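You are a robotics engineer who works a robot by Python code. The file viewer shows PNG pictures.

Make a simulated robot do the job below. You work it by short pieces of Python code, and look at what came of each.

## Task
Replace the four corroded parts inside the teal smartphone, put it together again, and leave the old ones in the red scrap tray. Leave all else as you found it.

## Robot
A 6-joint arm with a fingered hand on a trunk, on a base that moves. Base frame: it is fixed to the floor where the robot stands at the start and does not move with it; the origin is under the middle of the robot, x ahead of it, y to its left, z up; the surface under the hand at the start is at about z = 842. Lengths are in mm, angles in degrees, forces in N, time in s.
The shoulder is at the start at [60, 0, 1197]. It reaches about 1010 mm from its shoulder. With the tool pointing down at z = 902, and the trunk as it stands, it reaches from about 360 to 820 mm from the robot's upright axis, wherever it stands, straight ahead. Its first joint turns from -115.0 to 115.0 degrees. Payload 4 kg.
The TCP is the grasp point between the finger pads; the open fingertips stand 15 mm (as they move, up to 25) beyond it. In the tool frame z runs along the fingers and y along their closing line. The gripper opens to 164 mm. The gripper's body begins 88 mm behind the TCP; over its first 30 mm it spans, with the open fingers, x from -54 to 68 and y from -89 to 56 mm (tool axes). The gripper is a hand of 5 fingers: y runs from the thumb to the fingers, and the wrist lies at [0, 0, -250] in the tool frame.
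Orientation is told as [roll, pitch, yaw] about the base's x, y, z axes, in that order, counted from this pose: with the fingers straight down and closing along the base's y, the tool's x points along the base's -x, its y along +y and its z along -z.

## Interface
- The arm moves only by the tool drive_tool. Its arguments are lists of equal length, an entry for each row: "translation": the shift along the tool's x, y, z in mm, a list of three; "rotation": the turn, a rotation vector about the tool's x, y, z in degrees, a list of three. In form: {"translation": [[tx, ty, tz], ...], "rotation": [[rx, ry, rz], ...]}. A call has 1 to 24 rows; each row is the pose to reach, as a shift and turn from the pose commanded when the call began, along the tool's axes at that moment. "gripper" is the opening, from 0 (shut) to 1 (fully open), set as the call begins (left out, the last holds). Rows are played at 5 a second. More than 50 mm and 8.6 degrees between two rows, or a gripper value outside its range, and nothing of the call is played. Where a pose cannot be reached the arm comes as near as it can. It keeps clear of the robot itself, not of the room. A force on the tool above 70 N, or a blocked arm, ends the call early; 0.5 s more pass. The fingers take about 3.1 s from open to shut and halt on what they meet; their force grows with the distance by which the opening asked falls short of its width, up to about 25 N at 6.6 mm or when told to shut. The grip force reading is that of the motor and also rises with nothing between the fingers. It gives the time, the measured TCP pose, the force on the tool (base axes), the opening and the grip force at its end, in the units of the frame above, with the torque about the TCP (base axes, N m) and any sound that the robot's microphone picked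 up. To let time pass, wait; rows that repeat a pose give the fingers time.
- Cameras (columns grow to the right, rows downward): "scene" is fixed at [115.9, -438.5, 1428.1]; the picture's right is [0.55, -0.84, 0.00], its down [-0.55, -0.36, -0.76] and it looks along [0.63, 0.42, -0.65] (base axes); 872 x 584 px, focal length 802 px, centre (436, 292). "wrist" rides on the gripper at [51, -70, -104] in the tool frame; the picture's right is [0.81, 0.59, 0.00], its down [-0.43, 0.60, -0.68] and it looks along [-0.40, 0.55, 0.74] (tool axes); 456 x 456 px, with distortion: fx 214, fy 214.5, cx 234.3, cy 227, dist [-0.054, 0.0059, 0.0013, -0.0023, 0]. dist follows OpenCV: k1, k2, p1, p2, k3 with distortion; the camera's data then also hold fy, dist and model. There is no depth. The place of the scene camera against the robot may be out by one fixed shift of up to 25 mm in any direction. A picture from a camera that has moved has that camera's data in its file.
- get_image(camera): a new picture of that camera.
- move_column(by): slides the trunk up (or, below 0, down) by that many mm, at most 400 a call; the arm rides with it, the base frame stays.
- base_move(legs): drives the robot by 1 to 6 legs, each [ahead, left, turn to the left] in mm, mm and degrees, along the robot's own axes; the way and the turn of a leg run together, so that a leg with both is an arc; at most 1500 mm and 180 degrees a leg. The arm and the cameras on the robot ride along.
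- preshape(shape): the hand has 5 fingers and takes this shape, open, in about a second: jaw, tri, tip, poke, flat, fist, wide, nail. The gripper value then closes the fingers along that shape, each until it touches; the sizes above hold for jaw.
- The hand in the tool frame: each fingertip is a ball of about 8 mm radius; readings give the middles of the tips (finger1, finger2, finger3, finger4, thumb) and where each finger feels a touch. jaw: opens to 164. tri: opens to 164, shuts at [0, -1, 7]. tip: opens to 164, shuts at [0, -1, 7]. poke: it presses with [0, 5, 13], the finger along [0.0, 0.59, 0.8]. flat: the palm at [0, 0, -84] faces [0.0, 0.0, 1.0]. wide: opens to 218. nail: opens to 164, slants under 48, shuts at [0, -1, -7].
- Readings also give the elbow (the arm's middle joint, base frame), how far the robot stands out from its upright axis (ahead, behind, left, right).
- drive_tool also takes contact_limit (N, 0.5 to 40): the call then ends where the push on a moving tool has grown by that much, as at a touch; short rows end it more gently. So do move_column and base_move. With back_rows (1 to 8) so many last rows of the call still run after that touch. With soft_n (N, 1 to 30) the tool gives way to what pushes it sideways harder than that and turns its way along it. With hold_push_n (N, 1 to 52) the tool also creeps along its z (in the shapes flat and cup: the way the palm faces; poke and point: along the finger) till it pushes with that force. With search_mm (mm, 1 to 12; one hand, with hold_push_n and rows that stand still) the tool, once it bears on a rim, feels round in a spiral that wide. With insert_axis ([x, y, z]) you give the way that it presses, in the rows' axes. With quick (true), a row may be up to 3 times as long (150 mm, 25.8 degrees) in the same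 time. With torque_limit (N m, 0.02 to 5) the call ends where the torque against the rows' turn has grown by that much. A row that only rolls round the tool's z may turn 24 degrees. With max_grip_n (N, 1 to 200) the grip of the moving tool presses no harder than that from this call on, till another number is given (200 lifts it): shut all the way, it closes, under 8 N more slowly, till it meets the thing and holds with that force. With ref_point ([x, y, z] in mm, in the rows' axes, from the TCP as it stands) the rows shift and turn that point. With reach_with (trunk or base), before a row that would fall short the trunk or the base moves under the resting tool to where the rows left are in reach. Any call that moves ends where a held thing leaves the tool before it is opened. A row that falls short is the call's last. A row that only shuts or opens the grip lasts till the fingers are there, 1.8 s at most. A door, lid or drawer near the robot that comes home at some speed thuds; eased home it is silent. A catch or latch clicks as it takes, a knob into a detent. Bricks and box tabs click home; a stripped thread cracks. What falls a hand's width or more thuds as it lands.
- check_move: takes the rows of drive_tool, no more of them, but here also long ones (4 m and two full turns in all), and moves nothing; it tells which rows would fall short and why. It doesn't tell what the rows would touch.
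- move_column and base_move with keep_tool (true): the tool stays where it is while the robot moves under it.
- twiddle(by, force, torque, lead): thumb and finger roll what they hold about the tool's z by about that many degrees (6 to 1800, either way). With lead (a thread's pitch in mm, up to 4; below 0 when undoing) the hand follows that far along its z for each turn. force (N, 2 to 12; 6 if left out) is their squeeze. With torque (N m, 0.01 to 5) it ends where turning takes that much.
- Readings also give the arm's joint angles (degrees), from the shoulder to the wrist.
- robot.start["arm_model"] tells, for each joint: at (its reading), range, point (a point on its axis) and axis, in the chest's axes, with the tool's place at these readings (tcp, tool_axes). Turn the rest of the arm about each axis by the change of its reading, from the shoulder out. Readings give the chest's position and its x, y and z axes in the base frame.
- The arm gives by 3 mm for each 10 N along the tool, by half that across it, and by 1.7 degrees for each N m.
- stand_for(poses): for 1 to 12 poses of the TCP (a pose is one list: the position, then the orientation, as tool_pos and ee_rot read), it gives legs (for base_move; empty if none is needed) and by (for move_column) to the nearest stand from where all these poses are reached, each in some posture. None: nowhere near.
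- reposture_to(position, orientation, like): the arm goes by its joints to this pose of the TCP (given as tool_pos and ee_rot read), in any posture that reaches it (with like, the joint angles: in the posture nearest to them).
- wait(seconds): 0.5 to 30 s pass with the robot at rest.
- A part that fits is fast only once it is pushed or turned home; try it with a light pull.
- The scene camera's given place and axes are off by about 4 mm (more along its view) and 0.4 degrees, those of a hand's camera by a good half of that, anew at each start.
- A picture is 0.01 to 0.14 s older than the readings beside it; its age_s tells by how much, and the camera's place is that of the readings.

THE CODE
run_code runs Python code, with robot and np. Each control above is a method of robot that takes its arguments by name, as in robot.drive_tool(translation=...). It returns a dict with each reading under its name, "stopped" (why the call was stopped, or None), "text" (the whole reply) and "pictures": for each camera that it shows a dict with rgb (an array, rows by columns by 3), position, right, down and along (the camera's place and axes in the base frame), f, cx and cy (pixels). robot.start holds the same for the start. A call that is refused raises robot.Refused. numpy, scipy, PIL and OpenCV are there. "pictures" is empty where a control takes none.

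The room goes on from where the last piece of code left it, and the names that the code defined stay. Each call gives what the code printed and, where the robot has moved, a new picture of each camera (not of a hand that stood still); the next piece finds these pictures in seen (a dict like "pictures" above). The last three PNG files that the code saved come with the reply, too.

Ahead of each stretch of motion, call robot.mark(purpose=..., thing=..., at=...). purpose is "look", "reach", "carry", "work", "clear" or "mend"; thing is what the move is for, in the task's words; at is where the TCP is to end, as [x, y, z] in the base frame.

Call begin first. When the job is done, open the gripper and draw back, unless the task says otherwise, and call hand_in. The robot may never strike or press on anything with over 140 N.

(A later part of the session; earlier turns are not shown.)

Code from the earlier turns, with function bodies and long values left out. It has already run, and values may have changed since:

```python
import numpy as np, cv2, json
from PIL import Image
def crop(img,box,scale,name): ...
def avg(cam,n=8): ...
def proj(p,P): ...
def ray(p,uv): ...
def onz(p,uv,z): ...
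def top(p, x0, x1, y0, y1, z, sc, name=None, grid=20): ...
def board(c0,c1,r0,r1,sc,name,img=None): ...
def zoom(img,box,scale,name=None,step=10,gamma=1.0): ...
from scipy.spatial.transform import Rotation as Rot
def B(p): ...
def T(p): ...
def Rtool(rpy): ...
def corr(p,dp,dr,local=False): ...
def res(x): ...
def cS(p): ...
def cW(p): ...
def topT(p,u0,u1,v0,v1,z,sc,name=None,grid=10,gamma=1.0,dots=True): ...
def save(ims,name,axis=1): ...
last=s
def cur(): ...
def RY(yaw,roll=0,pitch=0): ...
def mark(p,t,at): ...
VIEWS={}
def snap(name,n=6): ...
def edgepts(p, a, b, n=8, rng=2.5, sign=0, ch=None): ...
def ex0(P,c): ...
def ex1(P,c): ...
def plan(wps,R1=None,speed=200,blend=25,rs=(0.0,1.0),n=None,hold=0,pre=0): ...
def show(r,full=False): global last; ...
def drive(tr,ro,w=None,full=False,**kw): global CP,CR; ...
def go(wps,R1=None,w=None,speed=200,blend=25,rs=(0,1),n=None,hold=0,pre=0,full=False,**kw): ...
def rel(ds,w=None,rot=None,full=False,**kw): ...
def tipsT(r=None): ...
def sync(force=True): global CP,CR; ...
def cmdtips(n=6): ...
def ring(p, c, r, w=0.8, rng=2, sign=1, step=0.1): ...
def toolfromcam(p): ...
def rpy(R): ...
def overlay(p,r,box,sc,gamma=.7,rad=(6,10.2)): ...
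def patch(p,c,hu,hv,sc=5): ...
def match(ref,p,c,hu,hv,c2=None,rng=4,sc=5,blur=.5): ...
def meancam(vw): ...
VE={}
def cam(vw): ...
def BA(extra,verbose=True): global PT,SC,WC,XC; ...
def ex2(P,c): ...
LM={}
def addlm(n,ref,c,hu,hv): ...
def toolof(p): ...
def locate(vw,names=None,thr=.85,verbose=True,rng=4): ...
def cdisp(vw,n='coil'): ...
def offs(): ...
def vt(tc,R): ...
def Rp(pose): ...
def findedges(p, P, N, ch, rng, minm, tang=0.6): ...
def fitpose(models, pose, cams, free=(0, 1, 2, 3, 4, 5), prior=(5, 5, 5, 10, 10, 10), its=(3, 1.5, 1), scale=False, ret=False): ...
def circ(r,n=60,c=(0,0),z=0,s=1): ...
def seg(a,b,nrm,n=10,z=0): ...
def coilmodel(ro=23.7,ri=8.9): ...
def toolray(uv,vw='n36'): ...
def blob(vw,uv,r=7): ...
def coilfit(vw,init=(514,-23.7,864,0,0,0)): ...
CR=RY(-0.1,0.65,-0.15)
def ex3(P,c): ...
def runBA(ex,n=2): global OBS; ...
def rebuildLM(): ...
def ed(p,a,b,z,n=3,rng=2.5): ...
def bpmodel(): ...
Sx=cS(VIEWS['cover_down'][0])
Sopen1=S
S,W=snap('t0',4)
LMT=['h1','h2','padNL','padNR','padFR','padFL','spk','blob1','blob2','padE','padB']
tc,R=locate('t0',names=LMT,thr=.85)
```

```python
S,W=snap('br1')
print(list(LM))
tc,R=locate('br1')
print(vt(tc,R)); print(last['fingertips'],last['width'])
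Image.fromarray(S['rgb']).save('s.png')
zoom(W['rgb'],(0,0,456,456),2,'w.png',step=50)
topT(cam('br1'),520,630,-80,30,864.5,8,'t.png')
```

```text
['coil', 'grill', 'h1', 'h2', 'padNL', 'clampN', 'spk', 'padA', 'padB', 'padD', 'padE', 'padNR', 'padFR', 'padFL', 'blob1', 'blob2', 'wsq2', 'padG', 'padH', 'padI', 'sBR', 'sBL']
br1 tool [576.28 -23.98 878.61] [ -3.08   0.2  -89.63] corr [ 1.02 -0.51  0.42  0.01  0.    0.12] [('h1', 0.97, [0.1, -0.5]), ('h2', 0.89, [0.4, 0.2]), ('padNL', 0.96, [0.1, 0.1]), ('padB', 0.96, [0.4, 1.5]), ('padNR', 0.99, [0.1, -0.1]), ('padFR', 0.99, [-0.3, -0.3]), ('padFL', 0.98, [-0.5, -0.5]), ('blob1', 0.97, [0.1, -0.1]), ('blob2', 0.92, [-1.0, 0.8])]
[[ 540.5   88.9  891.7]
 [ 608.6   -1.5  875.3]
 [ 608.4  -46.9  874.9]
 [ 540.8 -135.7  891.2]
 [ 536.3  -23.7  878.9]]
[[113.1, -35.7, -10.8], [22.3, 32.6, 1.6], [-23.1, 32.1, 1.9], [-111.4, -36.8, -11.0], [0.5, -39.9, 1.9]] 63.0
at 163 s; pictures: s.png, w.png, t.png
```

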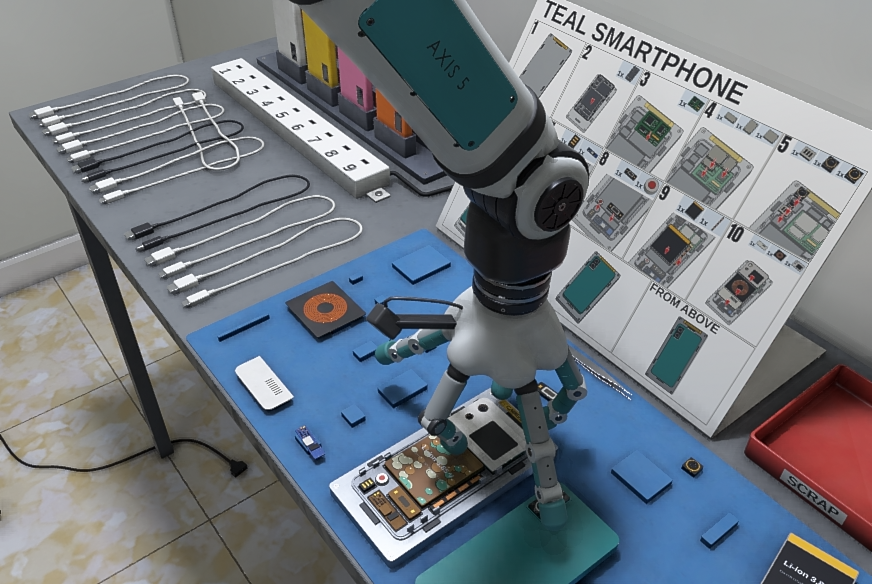

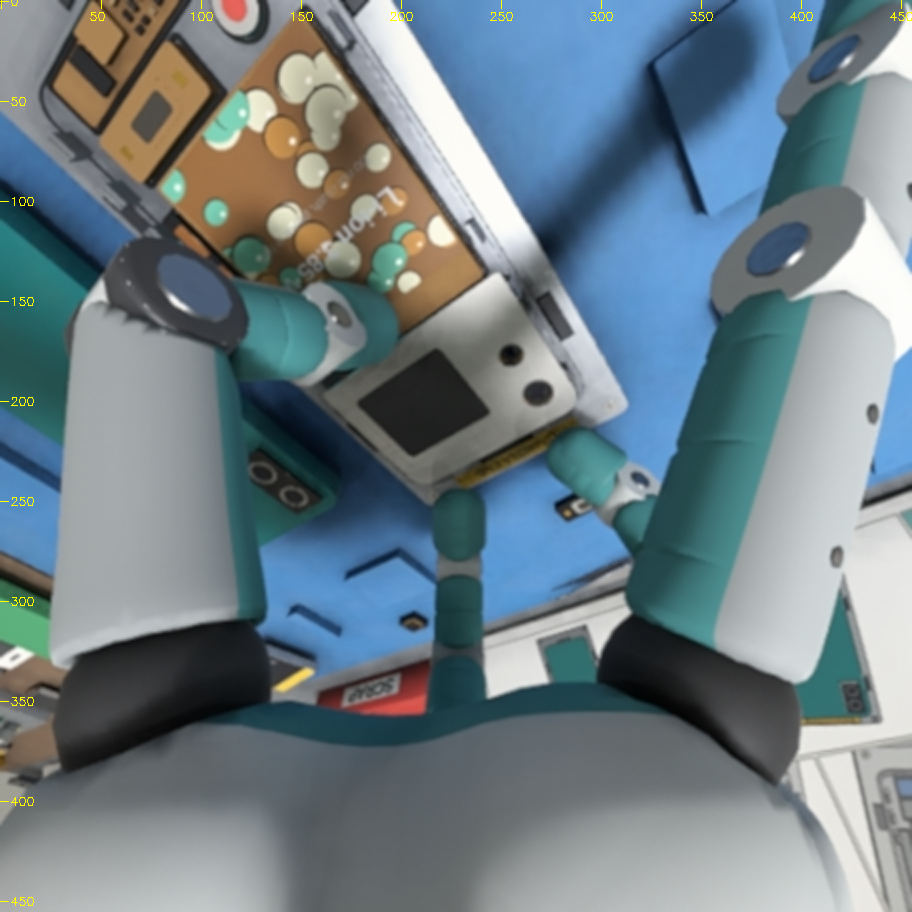

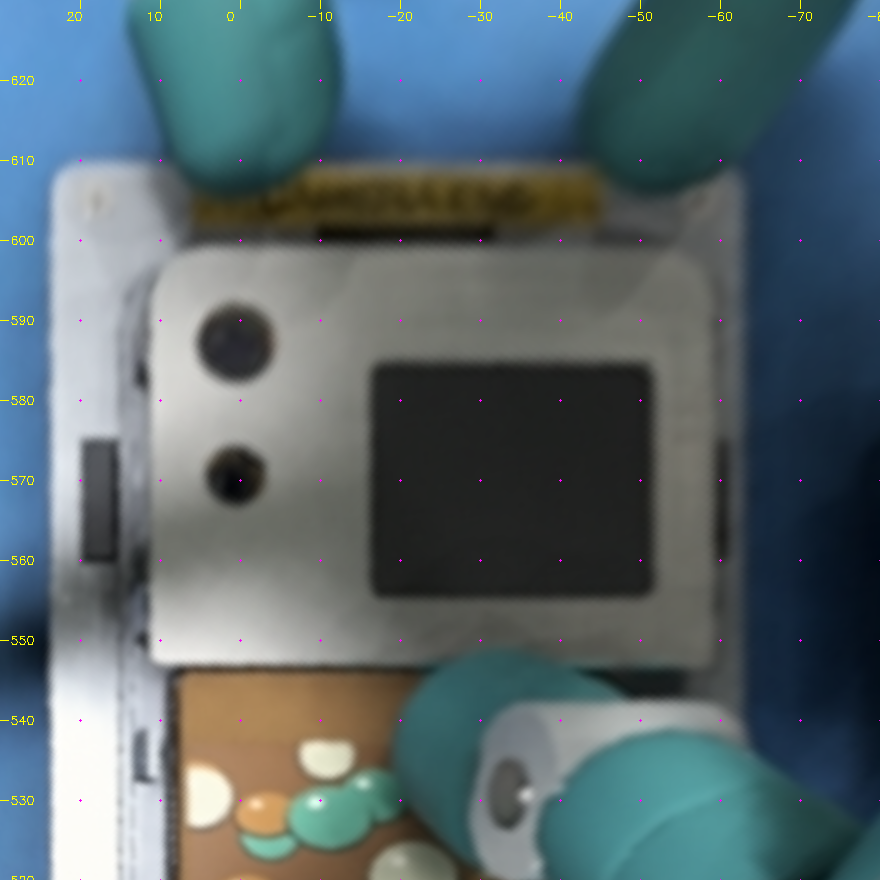

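```python
mark('reach','top bracket of the teal smartphone',[577.3,-24.2,866.6])
CP=np.array([576.3,-24.0,878.6])
r=rel([[.3,-.05,-2],[.6,-.1,-5],[.9,-.2,-7.5],[1,-.2,-8.6],[1,-.2,-8.6]],w=57,full=True)
S,W=snap('br2'); tc,R=locate('br2'); print(vt(tc,R))
a=zoom(W['rgb'],(100,110,340,290),4,None,step=20)
b=zoom(S['rgb'],(400,360,640,540),4,None,step=20)
save([a,b],'a.png',0)
```

```text
t 163.9 T [578.87 -23.38 870.1 ] cmd [577.3 -24.2 870. ] rot -3.0 0.2 -89.55 F [ 0.6  1.5 -0.4] M [0.   0.02 0.  ] w 56.4 g 0.0 stop None
    tips [[113.1, -35.7, -10.8], [21.7, 29.9, -1.7], [-23.3, 29.8, -2.3], [-112.3, -35.8, -10.4], [0.5, -36.5, -1.9]] touch None joints [23.7, 43.0, 0.0, 101.7, -0.2, 38.2, -4.9]
br2 tool [578.14 -23.3  870.31] [ -3.03   0.23 -89.7 ] corr [-0.11  0.24  0.31  0.06 -0.05  0.07] [('h1', 0.96, [0.2, -0.6]), ('h2', 0.92, [0.4, 0.1]), ('padNL', 0.96, [-0.0, 0.1]), ('padB', 0.96, [0.1, 1.2]), ('padNR', 0.99, [0.2, 0.1]), ('padFR', 0.99, [-0.3, -0.3]), ('padFL', 0.99, [-0.4, -0.4]), ('blob1', 0.98, [-0.3, 0.0])]
[[ 542.5   89.6  883.4]
 [ 608.    -1.4  870.5]
 [ 608.1  -46.4  870.9]
 [ 543.5 -135.8  882.1]
 [ 541.8  -23.   874.1]]
at 164 s; pictures: scene, wrist, a.png
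```

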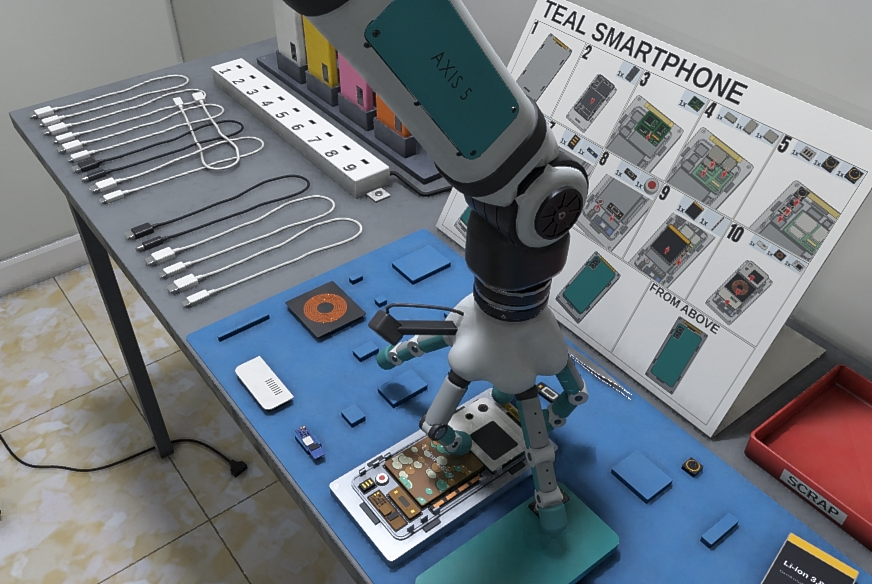

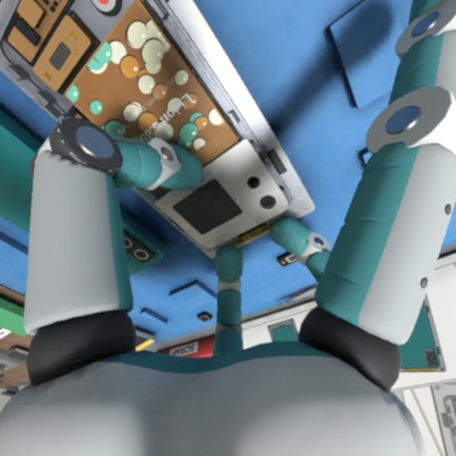

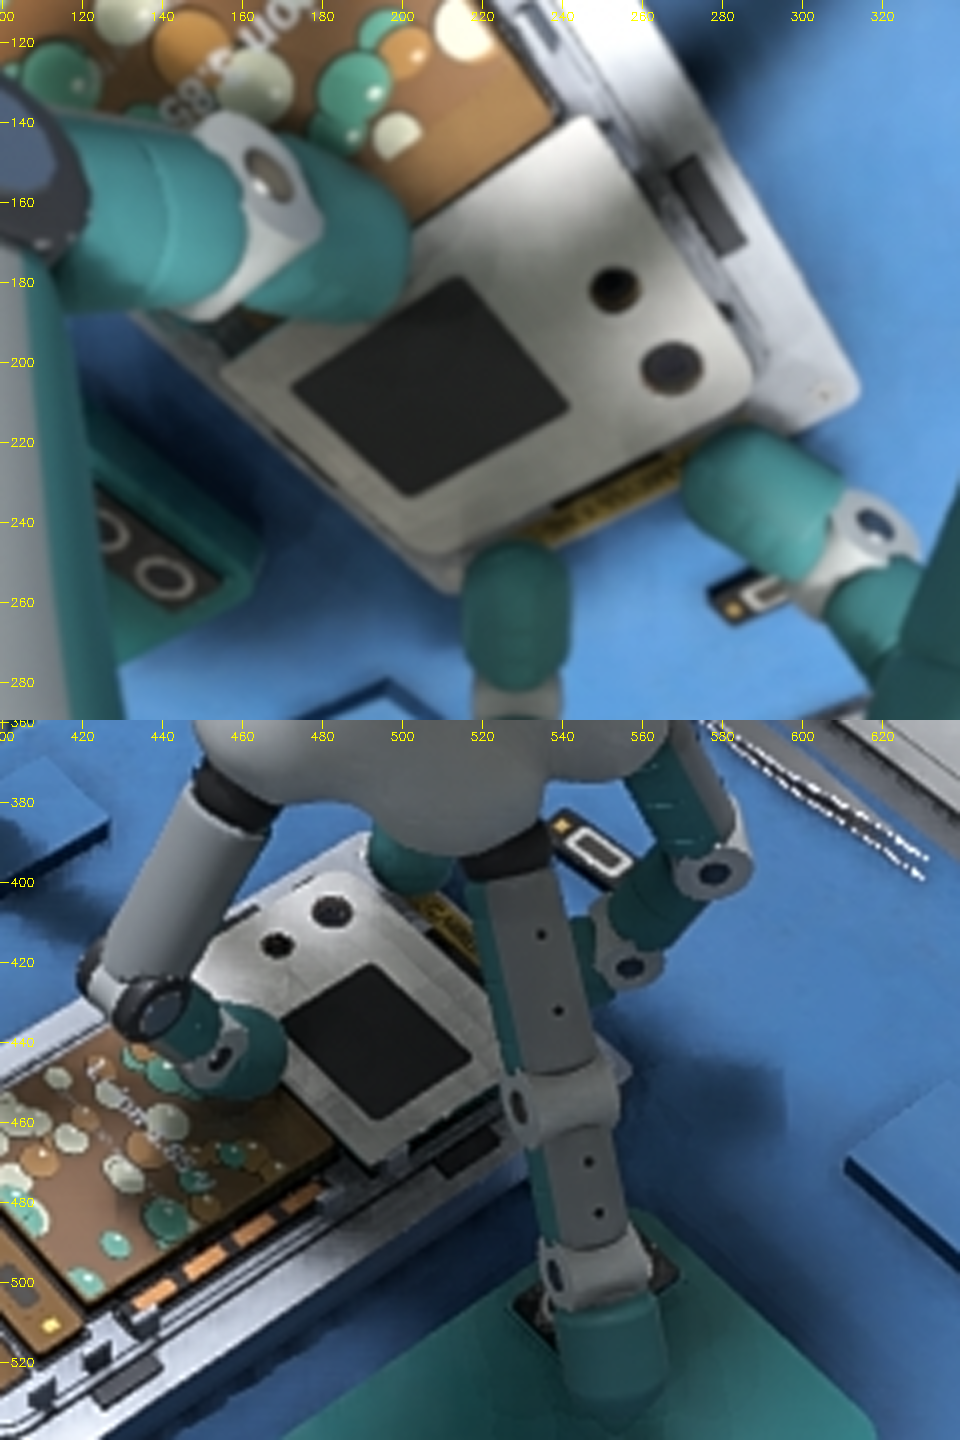

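```python
CP=np.array([578.2,-23.3,870.2])
r=rel([[-.9,-.5,-1],[-1,-.6,-2],[-1,-.6,-2.8],[-1,-.6,-3.6],[-1,-.6,-4.4],[-1,-.6,-5]],contact_limit=2.0,full=True)
S,W=snap('br3'); tc,R=locate('br3'); print(vt(tc,R),offs())
```

```text
t 165.8 T [577.  -23.5 866.7] cmd [577.07 -23.32 866.31] rot -3.1 0.2 -89.65 F [-0.4 -1.2  1.3] M [-0.    0.03  0.  ] w 56.6 g 0.0 stop stopped in row 6: the force on the tool changed by as much as was asked; the commanded pose now lies on the row's line, as far along as the tool got
    {'stopped in row 6': "the force on the tool changed by as much as was asked; the commanded pose now lies on the row's line, as far along as the tool got"}
    touch [None, None, None, None, [541.4, -25.2, 861.6]]
    tips [[111.7, -36.8, -10.6], [21.7, 29.9, -1.7], [-23.3, 29.8, -2.3], [-113.8, -36.9, -11.5], [0.5, -36.5, -1.9]] touch [None, None, None, None, [-1.5, -35.3, 7.0]] joints [23.7, 43.1, 0.0, 101.9, -0.2, 37.9, -4.9]
br3 tool [576.34 -23.79 868.01] [ -3.1    0.06 -89.58] corr [0.71 0.12 0.33 0.01 0.   0.02] [('h1', 0.95, [0.2, -0.3]), ('h2', 0.89, [0.5, 0.4]), ('padNL', 0.98, [0.2, 0.4]), ('padNR', 0.99, [0.1, 0.1]), ('padFR', 0.99, [-0.5, -0.2]), ('padFL', 0.99, [-0.6, -0.2]), ('blob1', 0.97, [-0.1, -0.0])]
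[[ 539.3   87.6  880.7]
 [ 606.1   -1.9  868.1]
 [ 606.4  -46.9  868.7]
 [ 541.  -137.9  881.4]
 [ 540.   -23.6  871.9]] [None, None, None, None, [-2.0, 1.2, 8.9]]
at 166 s; pictures: scene, wrist
```

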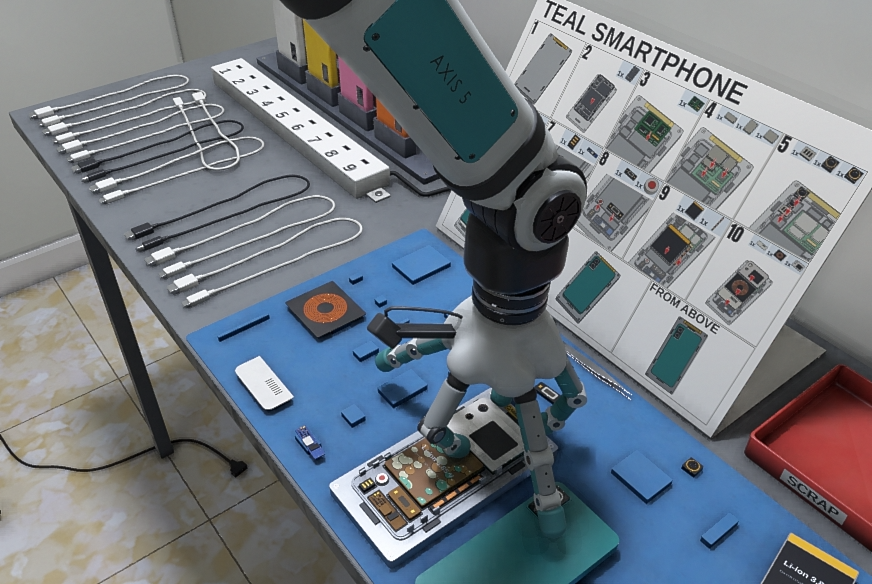

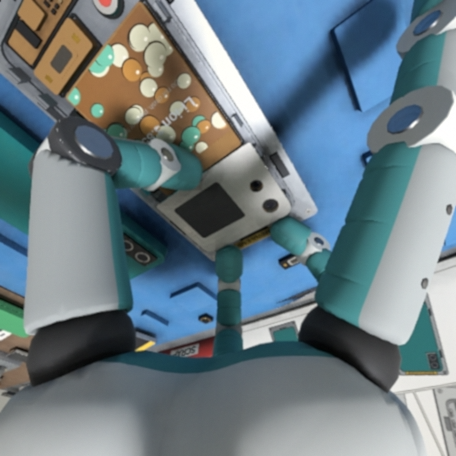

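```python
mark('work','top bracket of the teal smartphone',[577.5,-23.8,863])
r=rel([[.2,0,-.3],[.4,0,-1.2],[.6,0,-2.3],[.7,0,-3.2],[.7,0,-3.7]]+[[.7,0,-3.7]]*3,w=0,max_grip_n=4,full=True)
S,W=snap('br4'); tc,R=locate('br4'); print(vt(tc,R),offs())
```

```text
t 172.3 T [578.28 -24.43 863.6 ] cmd [577.77 -23.32 862.61] rot -3.0 0.1 -89.55 F [ 1.9 -0.5  0.9] M [ 0.02  0.01 -0.03] w 20.8 g 4.9 stop None
    {'mean force': [2.53, -0.68, 0.1]}
    touch [None, [598.7, -4.7, 864.3], [598.9, -43.6, 863.4], None, None]
    tips [[96.6, -31.6, 0.7], [19.0, 25.8, -7.6], [-18.3, 25.1, -7.6], [-100.2, -32.5, -0.4], [0.1, -4.3, -8.5]] touch [None, [19.6, 20.5, -1.7], [-19.3, 20.5, -0.9], None, None] joints [23.8, 43.7, 0.0, 101.5, -0.3, 37.6, -5.0]
br4 tool [578.35 -24.74 864.39] [ -2.9    0.07 -89.61] corr [-0.09 -0.05  0.3   0.01 -0.03  0.02] [('h1', 0.93, [0.7, -0.3]), ('h2', 0.92, [0.8, 0.5]), ('padNL', 0.91, [-0.3, 1.1]), ('padFR', 0.99, [-0.2, -0.1]), ('padFL', 0.96, [-1.1, -0.4]), ('blob1', 0.98, [0.0, -0.0]), ('blob2', 0.98, [0.0, -0.1])]
[[ 546.1   71.6  865.4]
 [ 604.4   -5.6  870.7]
 [ 603.9  -42.9  870.7]
 [ 546.6 -125.2  866.3]
 [ 574.5  -24.7  873.1]] [None, [0.6, -5.3, 5.9], [-1.0, -4.6, 6.7], None, None]
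at 179 s; pictures: scene, wrist
```

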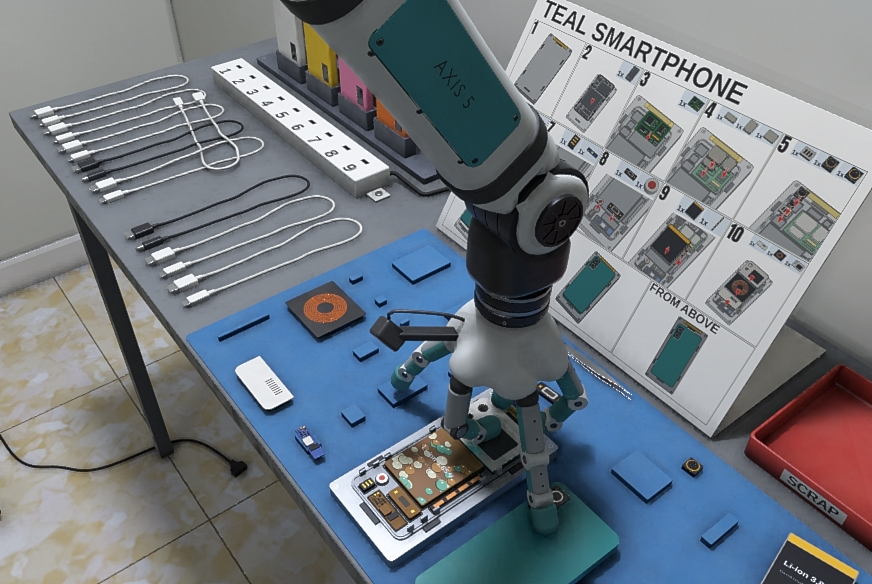

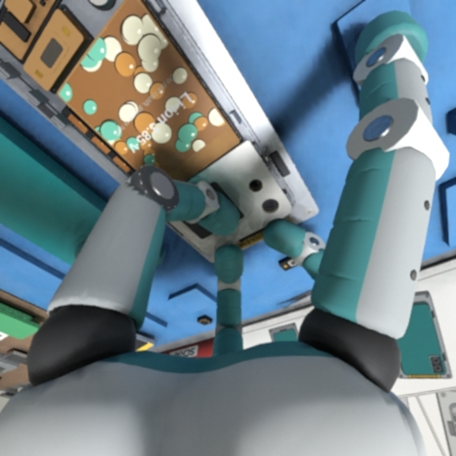

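```python
mark('mend','top bracket of the teal smartphone',[577.3,-24.2,867.5])
r=rel([[0,0,1.5],[-.5,.2,3],[-.9,.4,3.4]]+[[-.9,.4,3.4]]*3,w=54,max_grip_n=200,full=True)
S,W=snap('br5'); tc,R=locate('br5'); print(vt(tc,R),offs()); print(cmdtips())
```

```text
t 181.6 T [576.09 -24.55 866.5 ] cmd [576.87 -22.92 866.01] rot -3.0 0.0 -89.65 F [0.3 0.3 1.2] M [-0.02  0.03 -0.03] w 54.2 g 0.1 stop None
    {'mean force': [0.74, -0.27, 0.49]}
    touch [None, [599.0, -3.6, 864.7], None, None, None]
    tips [[112.8, -36.8, -11.5], [20.0, 28.2, -4.0], [-21.4, 29.3, -3.6], [-108.9, -35.9, -7.3], [-0.5, -34.9, -3.8]] touch [None, [20.8, 23.1, 0.6], None, None, None] joints [23.8, 43.2, 0.0, 102.0, -0.2, 37.7, -5.0]
br5 tool [575.96 -24.04 866.81] [ -2.95   0.16 -89.63] corr [ 0.09  0.61 -0.21  0.06  0.01 -0.02] [('h1', 0.94, [0.2, -0.5]), ('h2', 0.89, [0.5, 0.4]), ('padNL', 0.97, [0.0, 0.2]), ('padNR', 0.99, [0.1, 0.1]), ('padFR', 0.99, [-0.3, -0.2]), ('padFL', 0.99, [-0.4, -0.3]), ('blob1', 0.96, [-0.1, 0.1])]
[[ 539.1   88.5  880.5]
 [ 604.2   -3.9  869.4]
 [ 605.5  -45.3  868.8]
 [ 541.2 -133.2  875.7]
 [ 541.3  -24.8  872.4]] [None, [0.8, -5.1, 4.6], None, None, None]
[[ 539.44730689   88.65314925  881.        ]
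 [ 604.99697318   -3.20523889  869.83333333]
 [ 605.11011052  -45.10609382  869.66666667]
 [ 540.59960038 -133.33735355  875.5       ]
 [ 541.19996443  -24.22896907  873.16666667]]
at 182 s; pictures: scene, wrist
```

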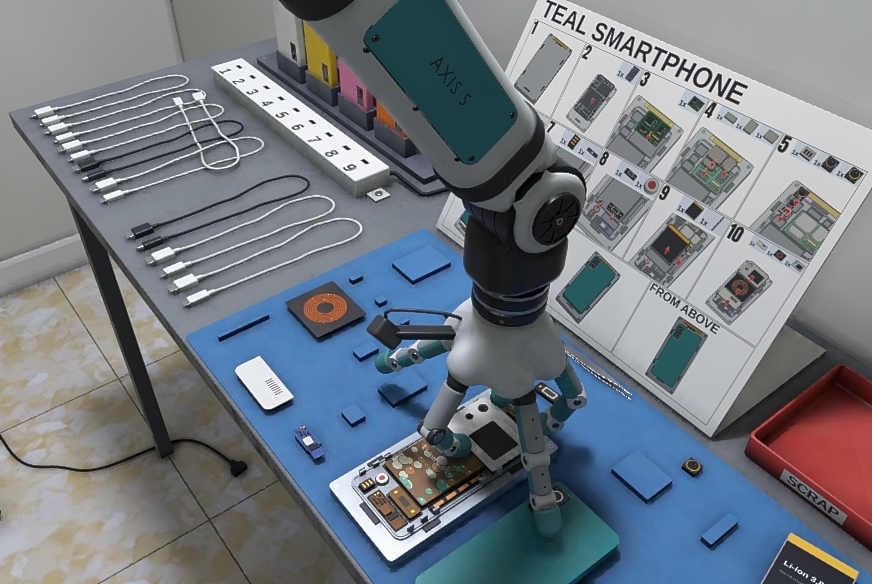

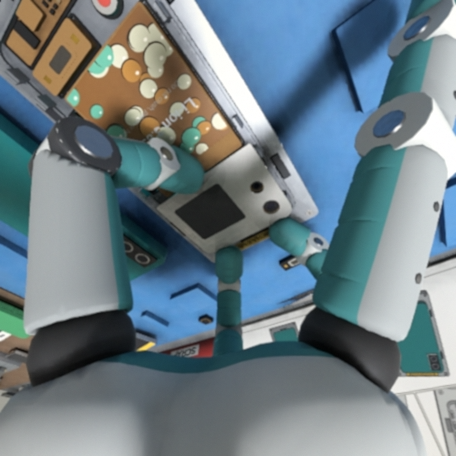

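```python
mark('reach','top bracket of the teal smartphone',[577.6,-24.1,865])
r=rel([[1.0,0,-.5],[1.5,0,-1.2],[1.6,0,-1.9],[1.6,0,-2.5],[1.6,0,-2.5]],full=True)
S,W=snap('br6'); tc,R=locate('br6'); print(vt(tc,R),offs())
```

```text
t 182.9 T [578.78 -23.73 866.2 ] cmd [578.47 -22.92 863.51] rot -3.1 0.1 -89.75 F [0.1 0.6 2.6] M [-0.    0.06 -0.04] w 54.0 g 0.0 stop None
    touch [None, None, None, None, [546.1, -24.9, 863.8]]
    tips [[112.8, -36.8, -11.5], [21.1, 27.8, -4.4], [-21.1, 27.9, -4.1], [-111.5, -36.8, -10.9], [-0.5, -34.9, -3.8]] touch [None, None, None, None, [-1.0, -32.5, 4.2]] joints [23.8, 43.6, 0.0, 101.5, -0.2, 37.9, -4.9]
br6 tool [577.59 -23.99 865.75] [ -3.08   0.09 -89.7 ] corr [ 0.23  0.6  -0.79  0.07  0.02 -0.01] [('h1', 0.95, [0.3, -0.5]), ('h2', 0.91, [0.5, 0.3]), ('padNL', 0.95, [-0.0, 0.2]), ('padNR', 0.99, [0.2, 0.1]), ('padFR', 0.99, [-0.4, -0.3]), ('padFL', 0.99, [-0.5, -0.3]), ('blob1', 0.98, [-0.1, 0.1])]
[[ 540.9   88.6  879.4]
 [ 605.5   -2.7  868.7]
 [ 605.8  -44.9  868.3]
 [ 542.  -135.7  878.4]
 [ 542.9  -24.7  871.4]] [None, None, None, None, [-0.5, 2.4, 8.0]]
at 183 s; pictures: scene, wrist
```

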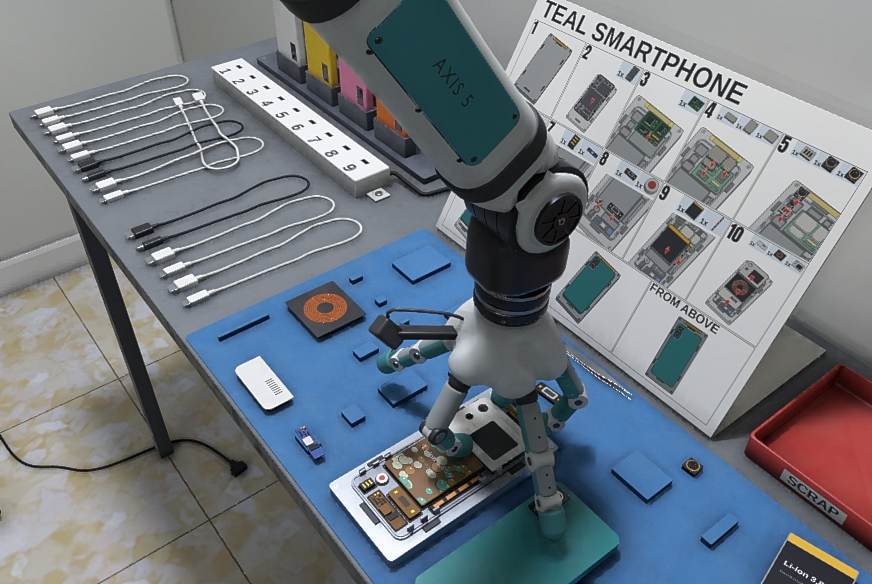

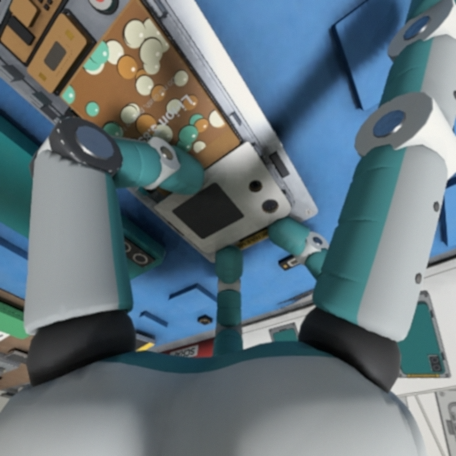

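```python
mark('work','top bracket of the teal smartphone',[577.6,-24.1,864.5])
r=rel([[0,0,-.6],[0,0,-.9],[0,0,-.9],[0,0,-.9]],w=44,max_grip_n=4,full=True)
S,W=snap('br7'); tc,R=locate('br7'); print(vt(tc,R),offs())
```

```text
t 184.0 T [578.12 -24.59 865.5 ] cmd [578.47 -22.92 862.61] rot -3.0 0.1 -89.65 F [ 0.4 -0.6  3.7] M [0.01 0.01 0.02] w 50.9 g 4.4 stop None
    {'mean force': [-0.18, 0.09, 3.51]}
    touch [None, [599.3, -6.4, 865.2], [599.4, -43.8, 864.3], None, [548.6, -24.1, 864.9]]
    tips [[105.5, -34.0, -4.2], [18.6, 26.4, -5.9], [-19.1, 27.1, -5.4], [-102.6, -34.4, -2.9], [0.5, -33.2, -5.5]] touch [None, [18.1, 21.3, -0.8], [-19.3, 21.2, 0.1], None, [0.7, -29.4, 2.1]] joints [23.8, 43.6, 0.0, 101.6, -0.2, 37.7, -5.0]
br7 tool [577.2  -24.   865.21] [ -3.05   0.14 -89.61] corr [-0.58  0.13 -0.11  0.05 -0.04  0.01] [('h1', 0.93, [0.3, -0.5]), ('h2', 0.91, [0.4, 0.4]), ('padNL', 0.95, [-0.1, 0.2]), ('padNR', 0.99, [0.2, 0.2]), ('padFR', 0.99, [-0.5, -0.3]), ('padFL', 0.99, [-0.6, -0.2]), ('blob1', 0.98, [-0.0, -0.1])]
[[ 542.7   81.3  871.5]
 [ 603.7   -5.2  869.7]
 [ 604.7  -42.9  869.1]
 [ 543.7 -126.8  869.7]
 [ 544.3  -23.7  872.5]] [None, [-0.5, -5.1, 5.1], [-0.2, -5.9, 5.5], None, [0.2, 3.8, 7.6]]
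at 184 s; pictures: scene, wrist
```

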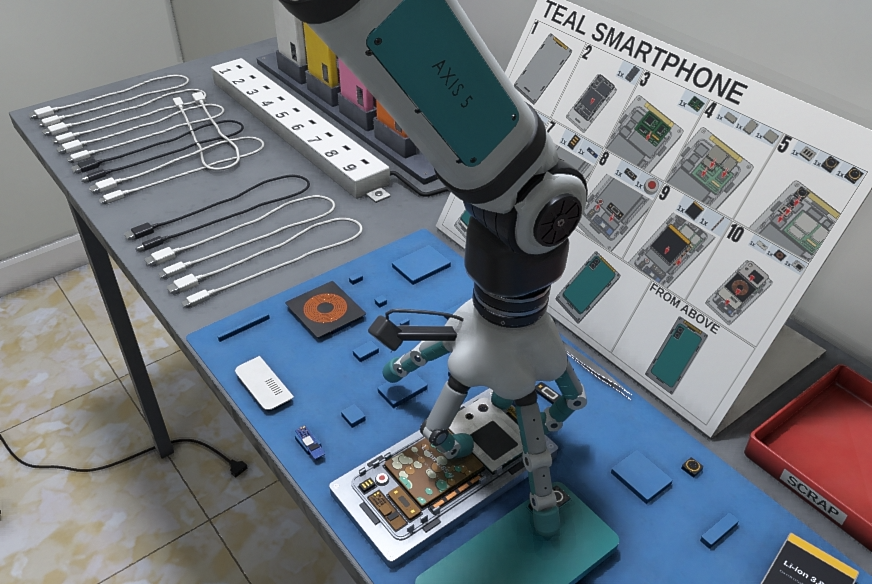

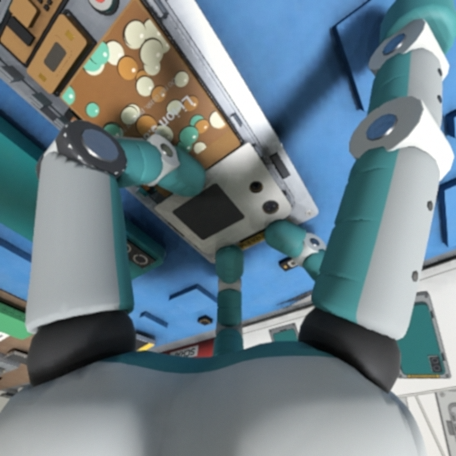

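```python
r=rel([[0,0,0],[0,0,-.1],[0,0,-.1],[0,0,-.1],[0,0,-.1]],rot=[[0,-.9,0],[0,-1.8,0],[0,-2.7,0],[0,-2.7,0],[0,-2.7,0]],w=0,max_grip_n=4.5,full=True)
S,W=snap('br8'); tc,R=locate('br8'); print(vt(tc,R),offs())
a=topT(cam('br8'),530,620,-80,30,864.5,8,None)
b=zoom(S['rgb'],(400,380,576,500),5,None,step=20)
save([a,b],'a.png',0)
```

```text
t 185.2 T [576.41 -24.54 864.9 ] cmd [578.47 -22.92 862.51] rot -0.6 0.3 -89.75 F [-2.4 -1.3  4.9] M [-0.09  0.08  0.01] w 49.9 g 4.4 stop None
    {'mean force': [-1.11, 0.55, 5.78]}
    touch [None, [598.0, -5.7, 863.9], [598.9, -43.8, 864.5], [543.7, -126.1, 859.1], [546.1, -22.0, 863.7]]
    tips [[95.5, -30.8, 2.2], [18.0, 27.0, -4.7], [-17.5, 26.4, -6.4], [-100.6, -32.7, -1.0], [0.4, -32.1, -6.2]] touch [None, [18.7, 21.7, 0.9], [-19.4, 22.4, 0.1], [-101.4, -33.1, 5.6], [2.7, -30.3, 1.5]] joints [24.0, 42.5, 0.0, 103.8, 0.5, 34.3, -5.6]
br8 tool [576.54 -24.03 864.9 ] [ -0.68   0.27 -89.68] corr [ 0.53  0.23 -0.19  0.03 -0.   -0.05] [('h1', 0.92, [0.3, -0.4]), ('h2', 0.89, [0.5, 0.3]), ('padNL', 0.96, [0.0, 0.0]), ('padD', 0.98, [-0.1, -0.0]), ('padNR', 0.99, [0.2, 0.2]), ('padFR', 0.99, [-0.4, -0.2]), ('padFL', 0.99, [-0.4, -0.2]), ('blob1', 0.91, [-0.1, 0.1])]
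[[ 545.2   71.3  863.5]
 [ 603.5   -5.9  869.4]
 [ 603.1  -41.4  870.9]
 [ 544.4 -124.8  865.8]
 [ 544.5  -23.8  871.5]] [None, [0.7, -5.3, 5.6], [-1.9, -4.0, 6.5], [-0.8, -0.4, 6.6], [2.3, 1.8, 7.7]]
at 185 s; pictures: scene, wrist, a.png
```

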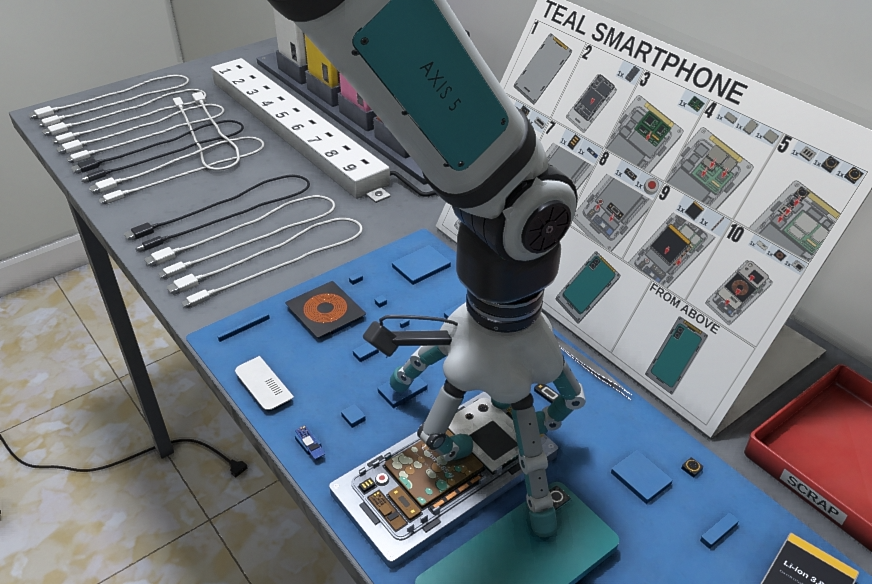

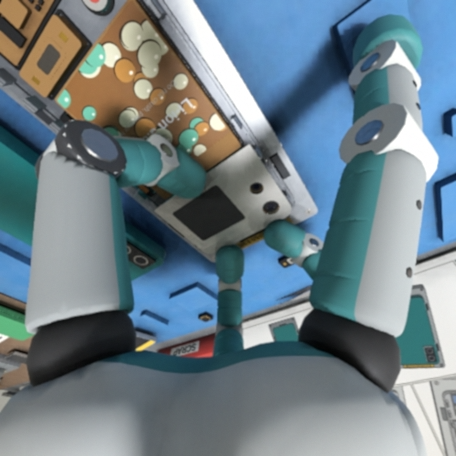

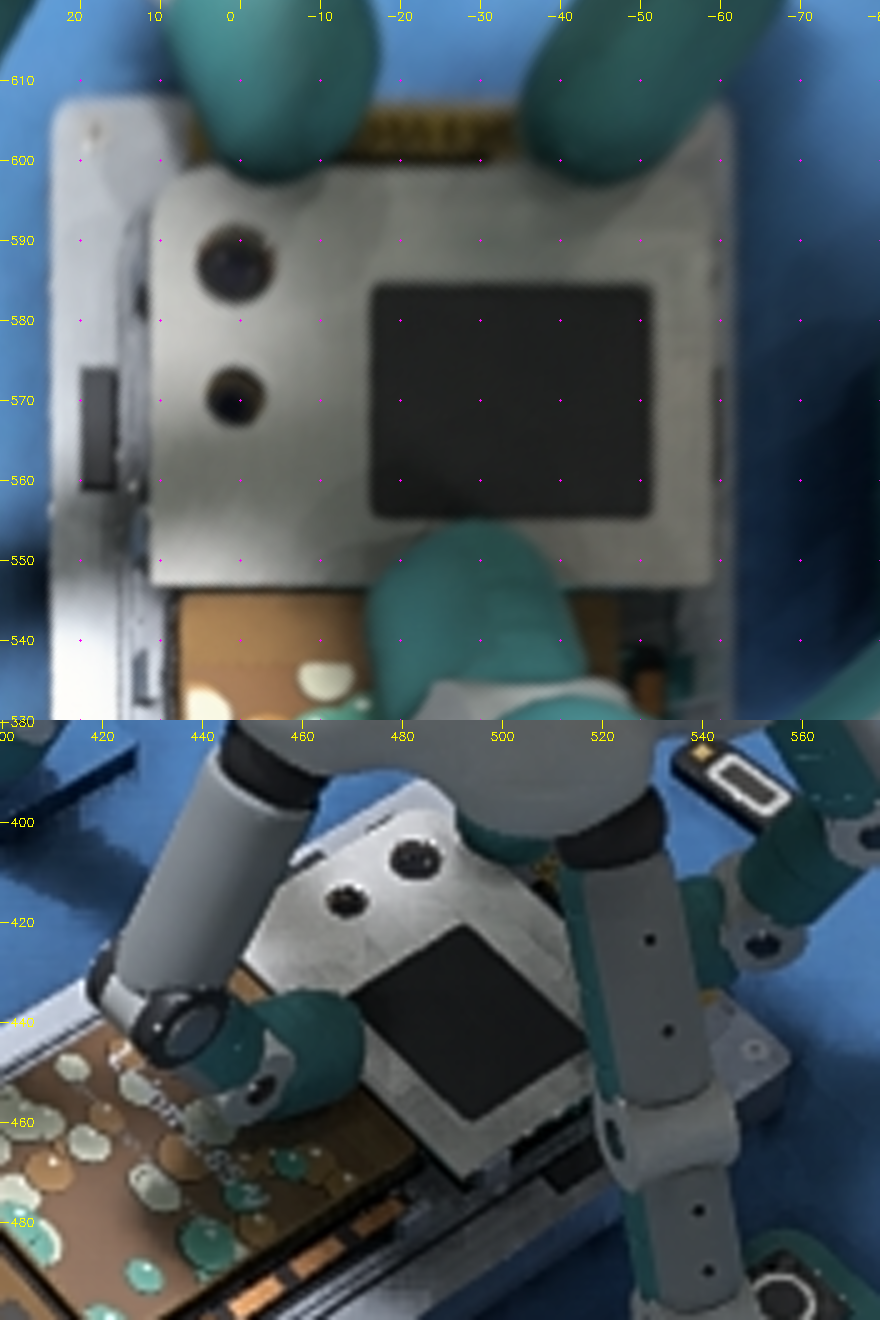

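```python
mark('work','top bracket of the teal smartphone',[576.6,-24.1,875])
r=rel([[0,0,z] for z in (1.2,2.2,3,3.8,4.6,5.5,6.5,8,10,12)],full=True)
S,W=snap('br9'); tc,R=locate('br9',names=['padNL','padD','padNR','padFR','padFL','blob1','blob2','padB','padA','spk']); print(vt(tc,R),offs())
a=zoom(W['rgb'],(100,110,340,290),4,None,step=20)
b=zoom(S['rgb'],(400,360,640,540),4,None,step=20)
save([a,b],'a.png',0)
```

```text
t 187.7 T [578.51 -26.04 876.6 ] cmd [578.47 -22.92 874.51] rot -0.5 0.4 -89.95 F [-0.7 -0.4  0.7] M [-0.01  0.01 -0.04] w 50.1 g 4.6 stop None
    {'heard': 'pop'}
    touch [None, [600.7, -7.5, 876.3], [601.4, -46.3, 876.1], None, [548.3, -24.8, 875.6]]
    tips [[95.5, -30.8, 2.2], [18.0, 27.0, -4.7], [-19.6, 26.5, -6.2], [-100.6, -32.7, -1.0], [0.4, -32.1, -6.2]] touch [None, [18.5, 22.2, 0.2], [-20.3, 22.9, 0.2], None, [1.3, -30.2, 1.3]] joints [24.1, 41.0, 0.0, 104.2, 0.7, 35.1, -5.9]
br9 tool [577.83 -25.47 876.95] [ -0.37   0.43 -89.87] corr [-0.37 -0.27 -0.1  -0.   -0.02  0.01] [('blob1', 0.97, [0.3, -0.5]), ('blob2', 0.91, [-0.7, 0.5])]
[[ 546.8   70.   875.7]
 [ 604.8   -7.4  881.6]
 [ 604.4  -45.1  882.8]
 [ 545.4 -126.2  877.4]
 [ 545.8  -25.2  883.4]] [None, [0.5, -4.8, 4.9], [-0.7, -3.6, 6.4], None, [0.9, 1.9, 7.5]]
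at 188 s; pictures: scene, wrist, a.png
```

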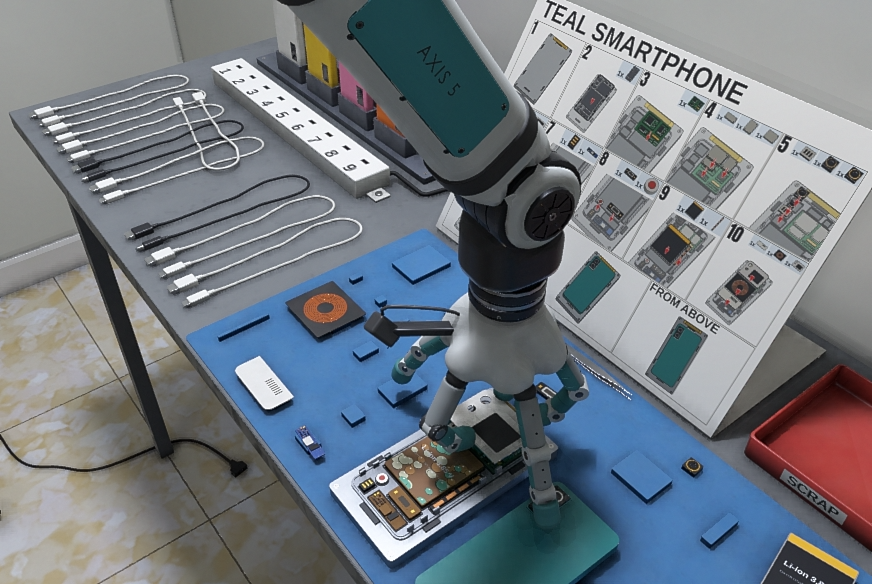

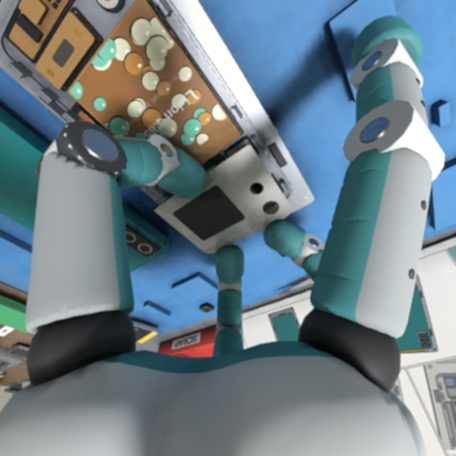

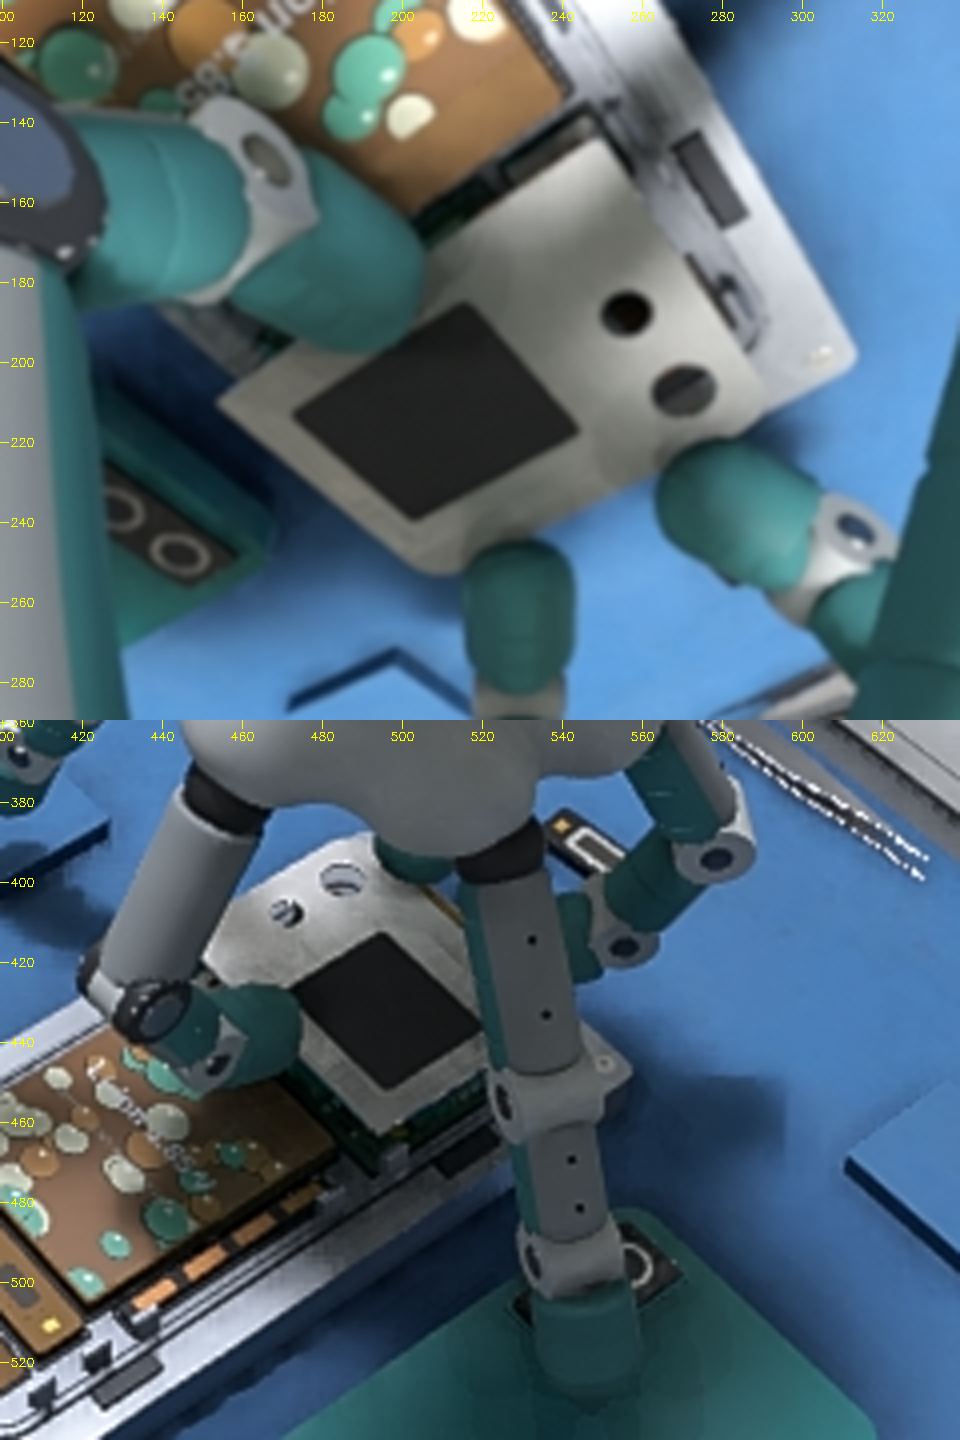

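```python
S,W=cS(VIEWS['br9'][0]),cam('br9')
topT(S,400,780,-320,320,848.3,1.8,'a.png',grid=50)
topT(S,600,740,170,310,848.3,6,'b.png',grid=10)
```

```text
at 188 s; pictures: a.png, b.png
```

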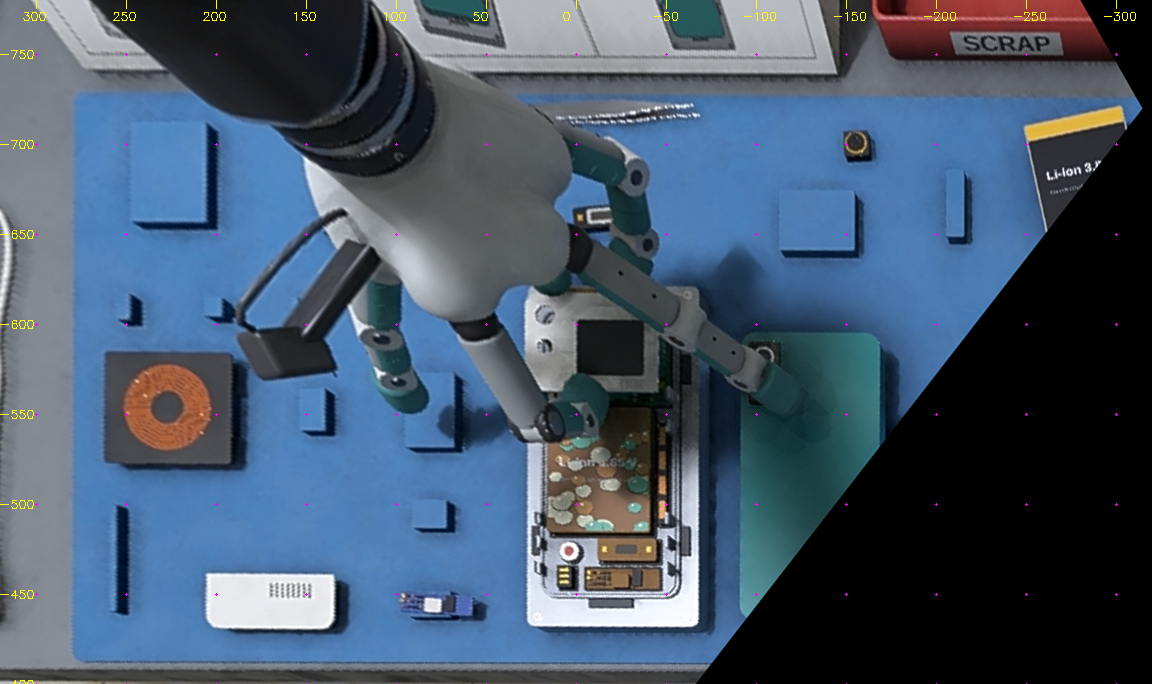

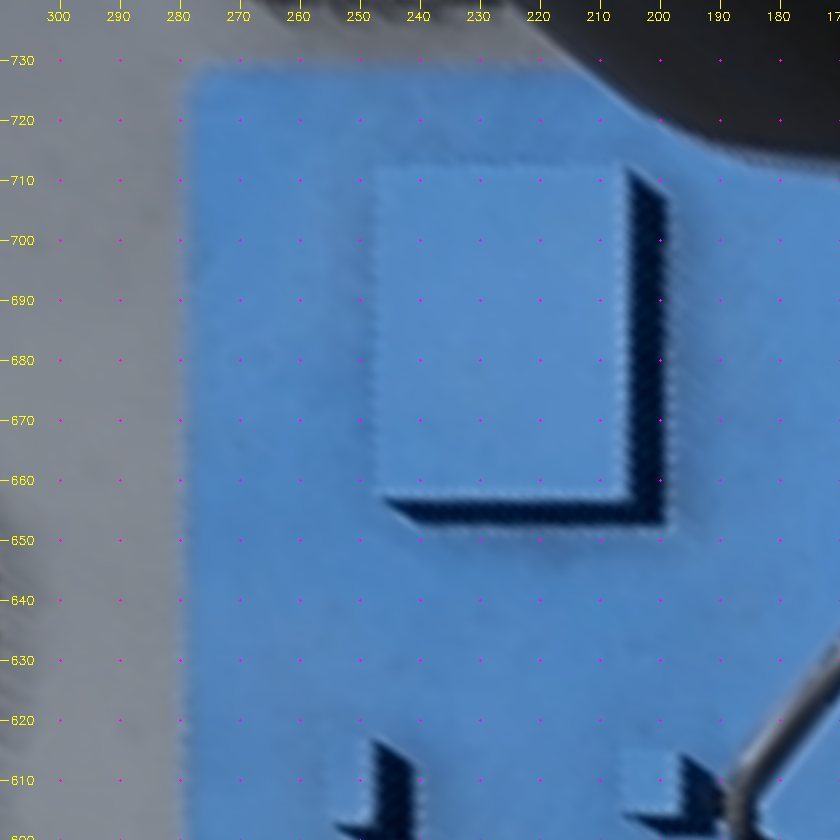

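```python
mark('carry','top bracket of the teal smartphone',[557,85.4,850])
CP=np.array([577.9,-25.3,876.6])
Rz=lambda a: Rot.from_euler('z',a,degrees=True).as_matrix()
CRbr=CR.copy()
r=go([[577.9,-22,893],[557,85.4,890],[557,85.4,857]],Rz(90)@CR,speed=110,blend=18,rs=(.04,.85),full=True)
S,W=snap('br10'); tc,R=locate('br10',names=['padD','blob1','blob2','padB','padA','spk','padE','padG','padH','padI','sBL','sBR','clampN']); print(vt(tc,R),offs())
a=topT(cam('br10'),530,620,-70,30,862,9,None)
b=topT(S,530,620,-70,30,862,9,None)
save([a,b],'a.png',1)
```

```text
t 191.7 T [554.09  86.95 858.1 ] cmd [557.   85.4 857. ] rot 0.3 0.1 -0.05 F [0.3 0.2 0.4] M [0.03 0.01 0.  ] w 50.1 g 4.7 stop None
    touch [None, [534.5, 108.4, 858.7], [573.8, 108.4, 858.2], None, [552.3, 57.1, 857.0]]
    tips [[95.5, -30.8, 2.2], [18.0, 27.0, -4.7], [-19.6, 26.5, -6.2], [-100.6, -32.7, -1.0], [0.4, -32.1, -6.2]] touch [None, [19.6, 21.4, -0.5], [-19.7, 21.5, 0.0], None, [1.8, -29.9, 0.9]] joints [11.5, 41.2, 0.0, 108.1, 0.7, 30.6, -83.1]
br10 tool [555.46  86.98 858.09] [ 0.42  0.13 -0.11] corr [ 0.23 -0.07  0.24 -0.06 -0.01  0.09] [('padD', 0.99, [0.1, -0.3]), ('padG', 0.95, [-0.0, 0.1]), ('padH', 0.95, [-0.1, 0.5])]
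[[459.9  56.4 855.9]
 [537.5 114.  863. ]
 [575.1 113.4 864.4]
 [656.   54.1 858.6]
 [555.   54.8 864.1]] [None, [1.6, -5.6, 4.2], [-0.1, -5.0, 6.2], None, [1.4, 2.2, 7.1]]
at 192 s; pictures: scene, wrist, a.png
```

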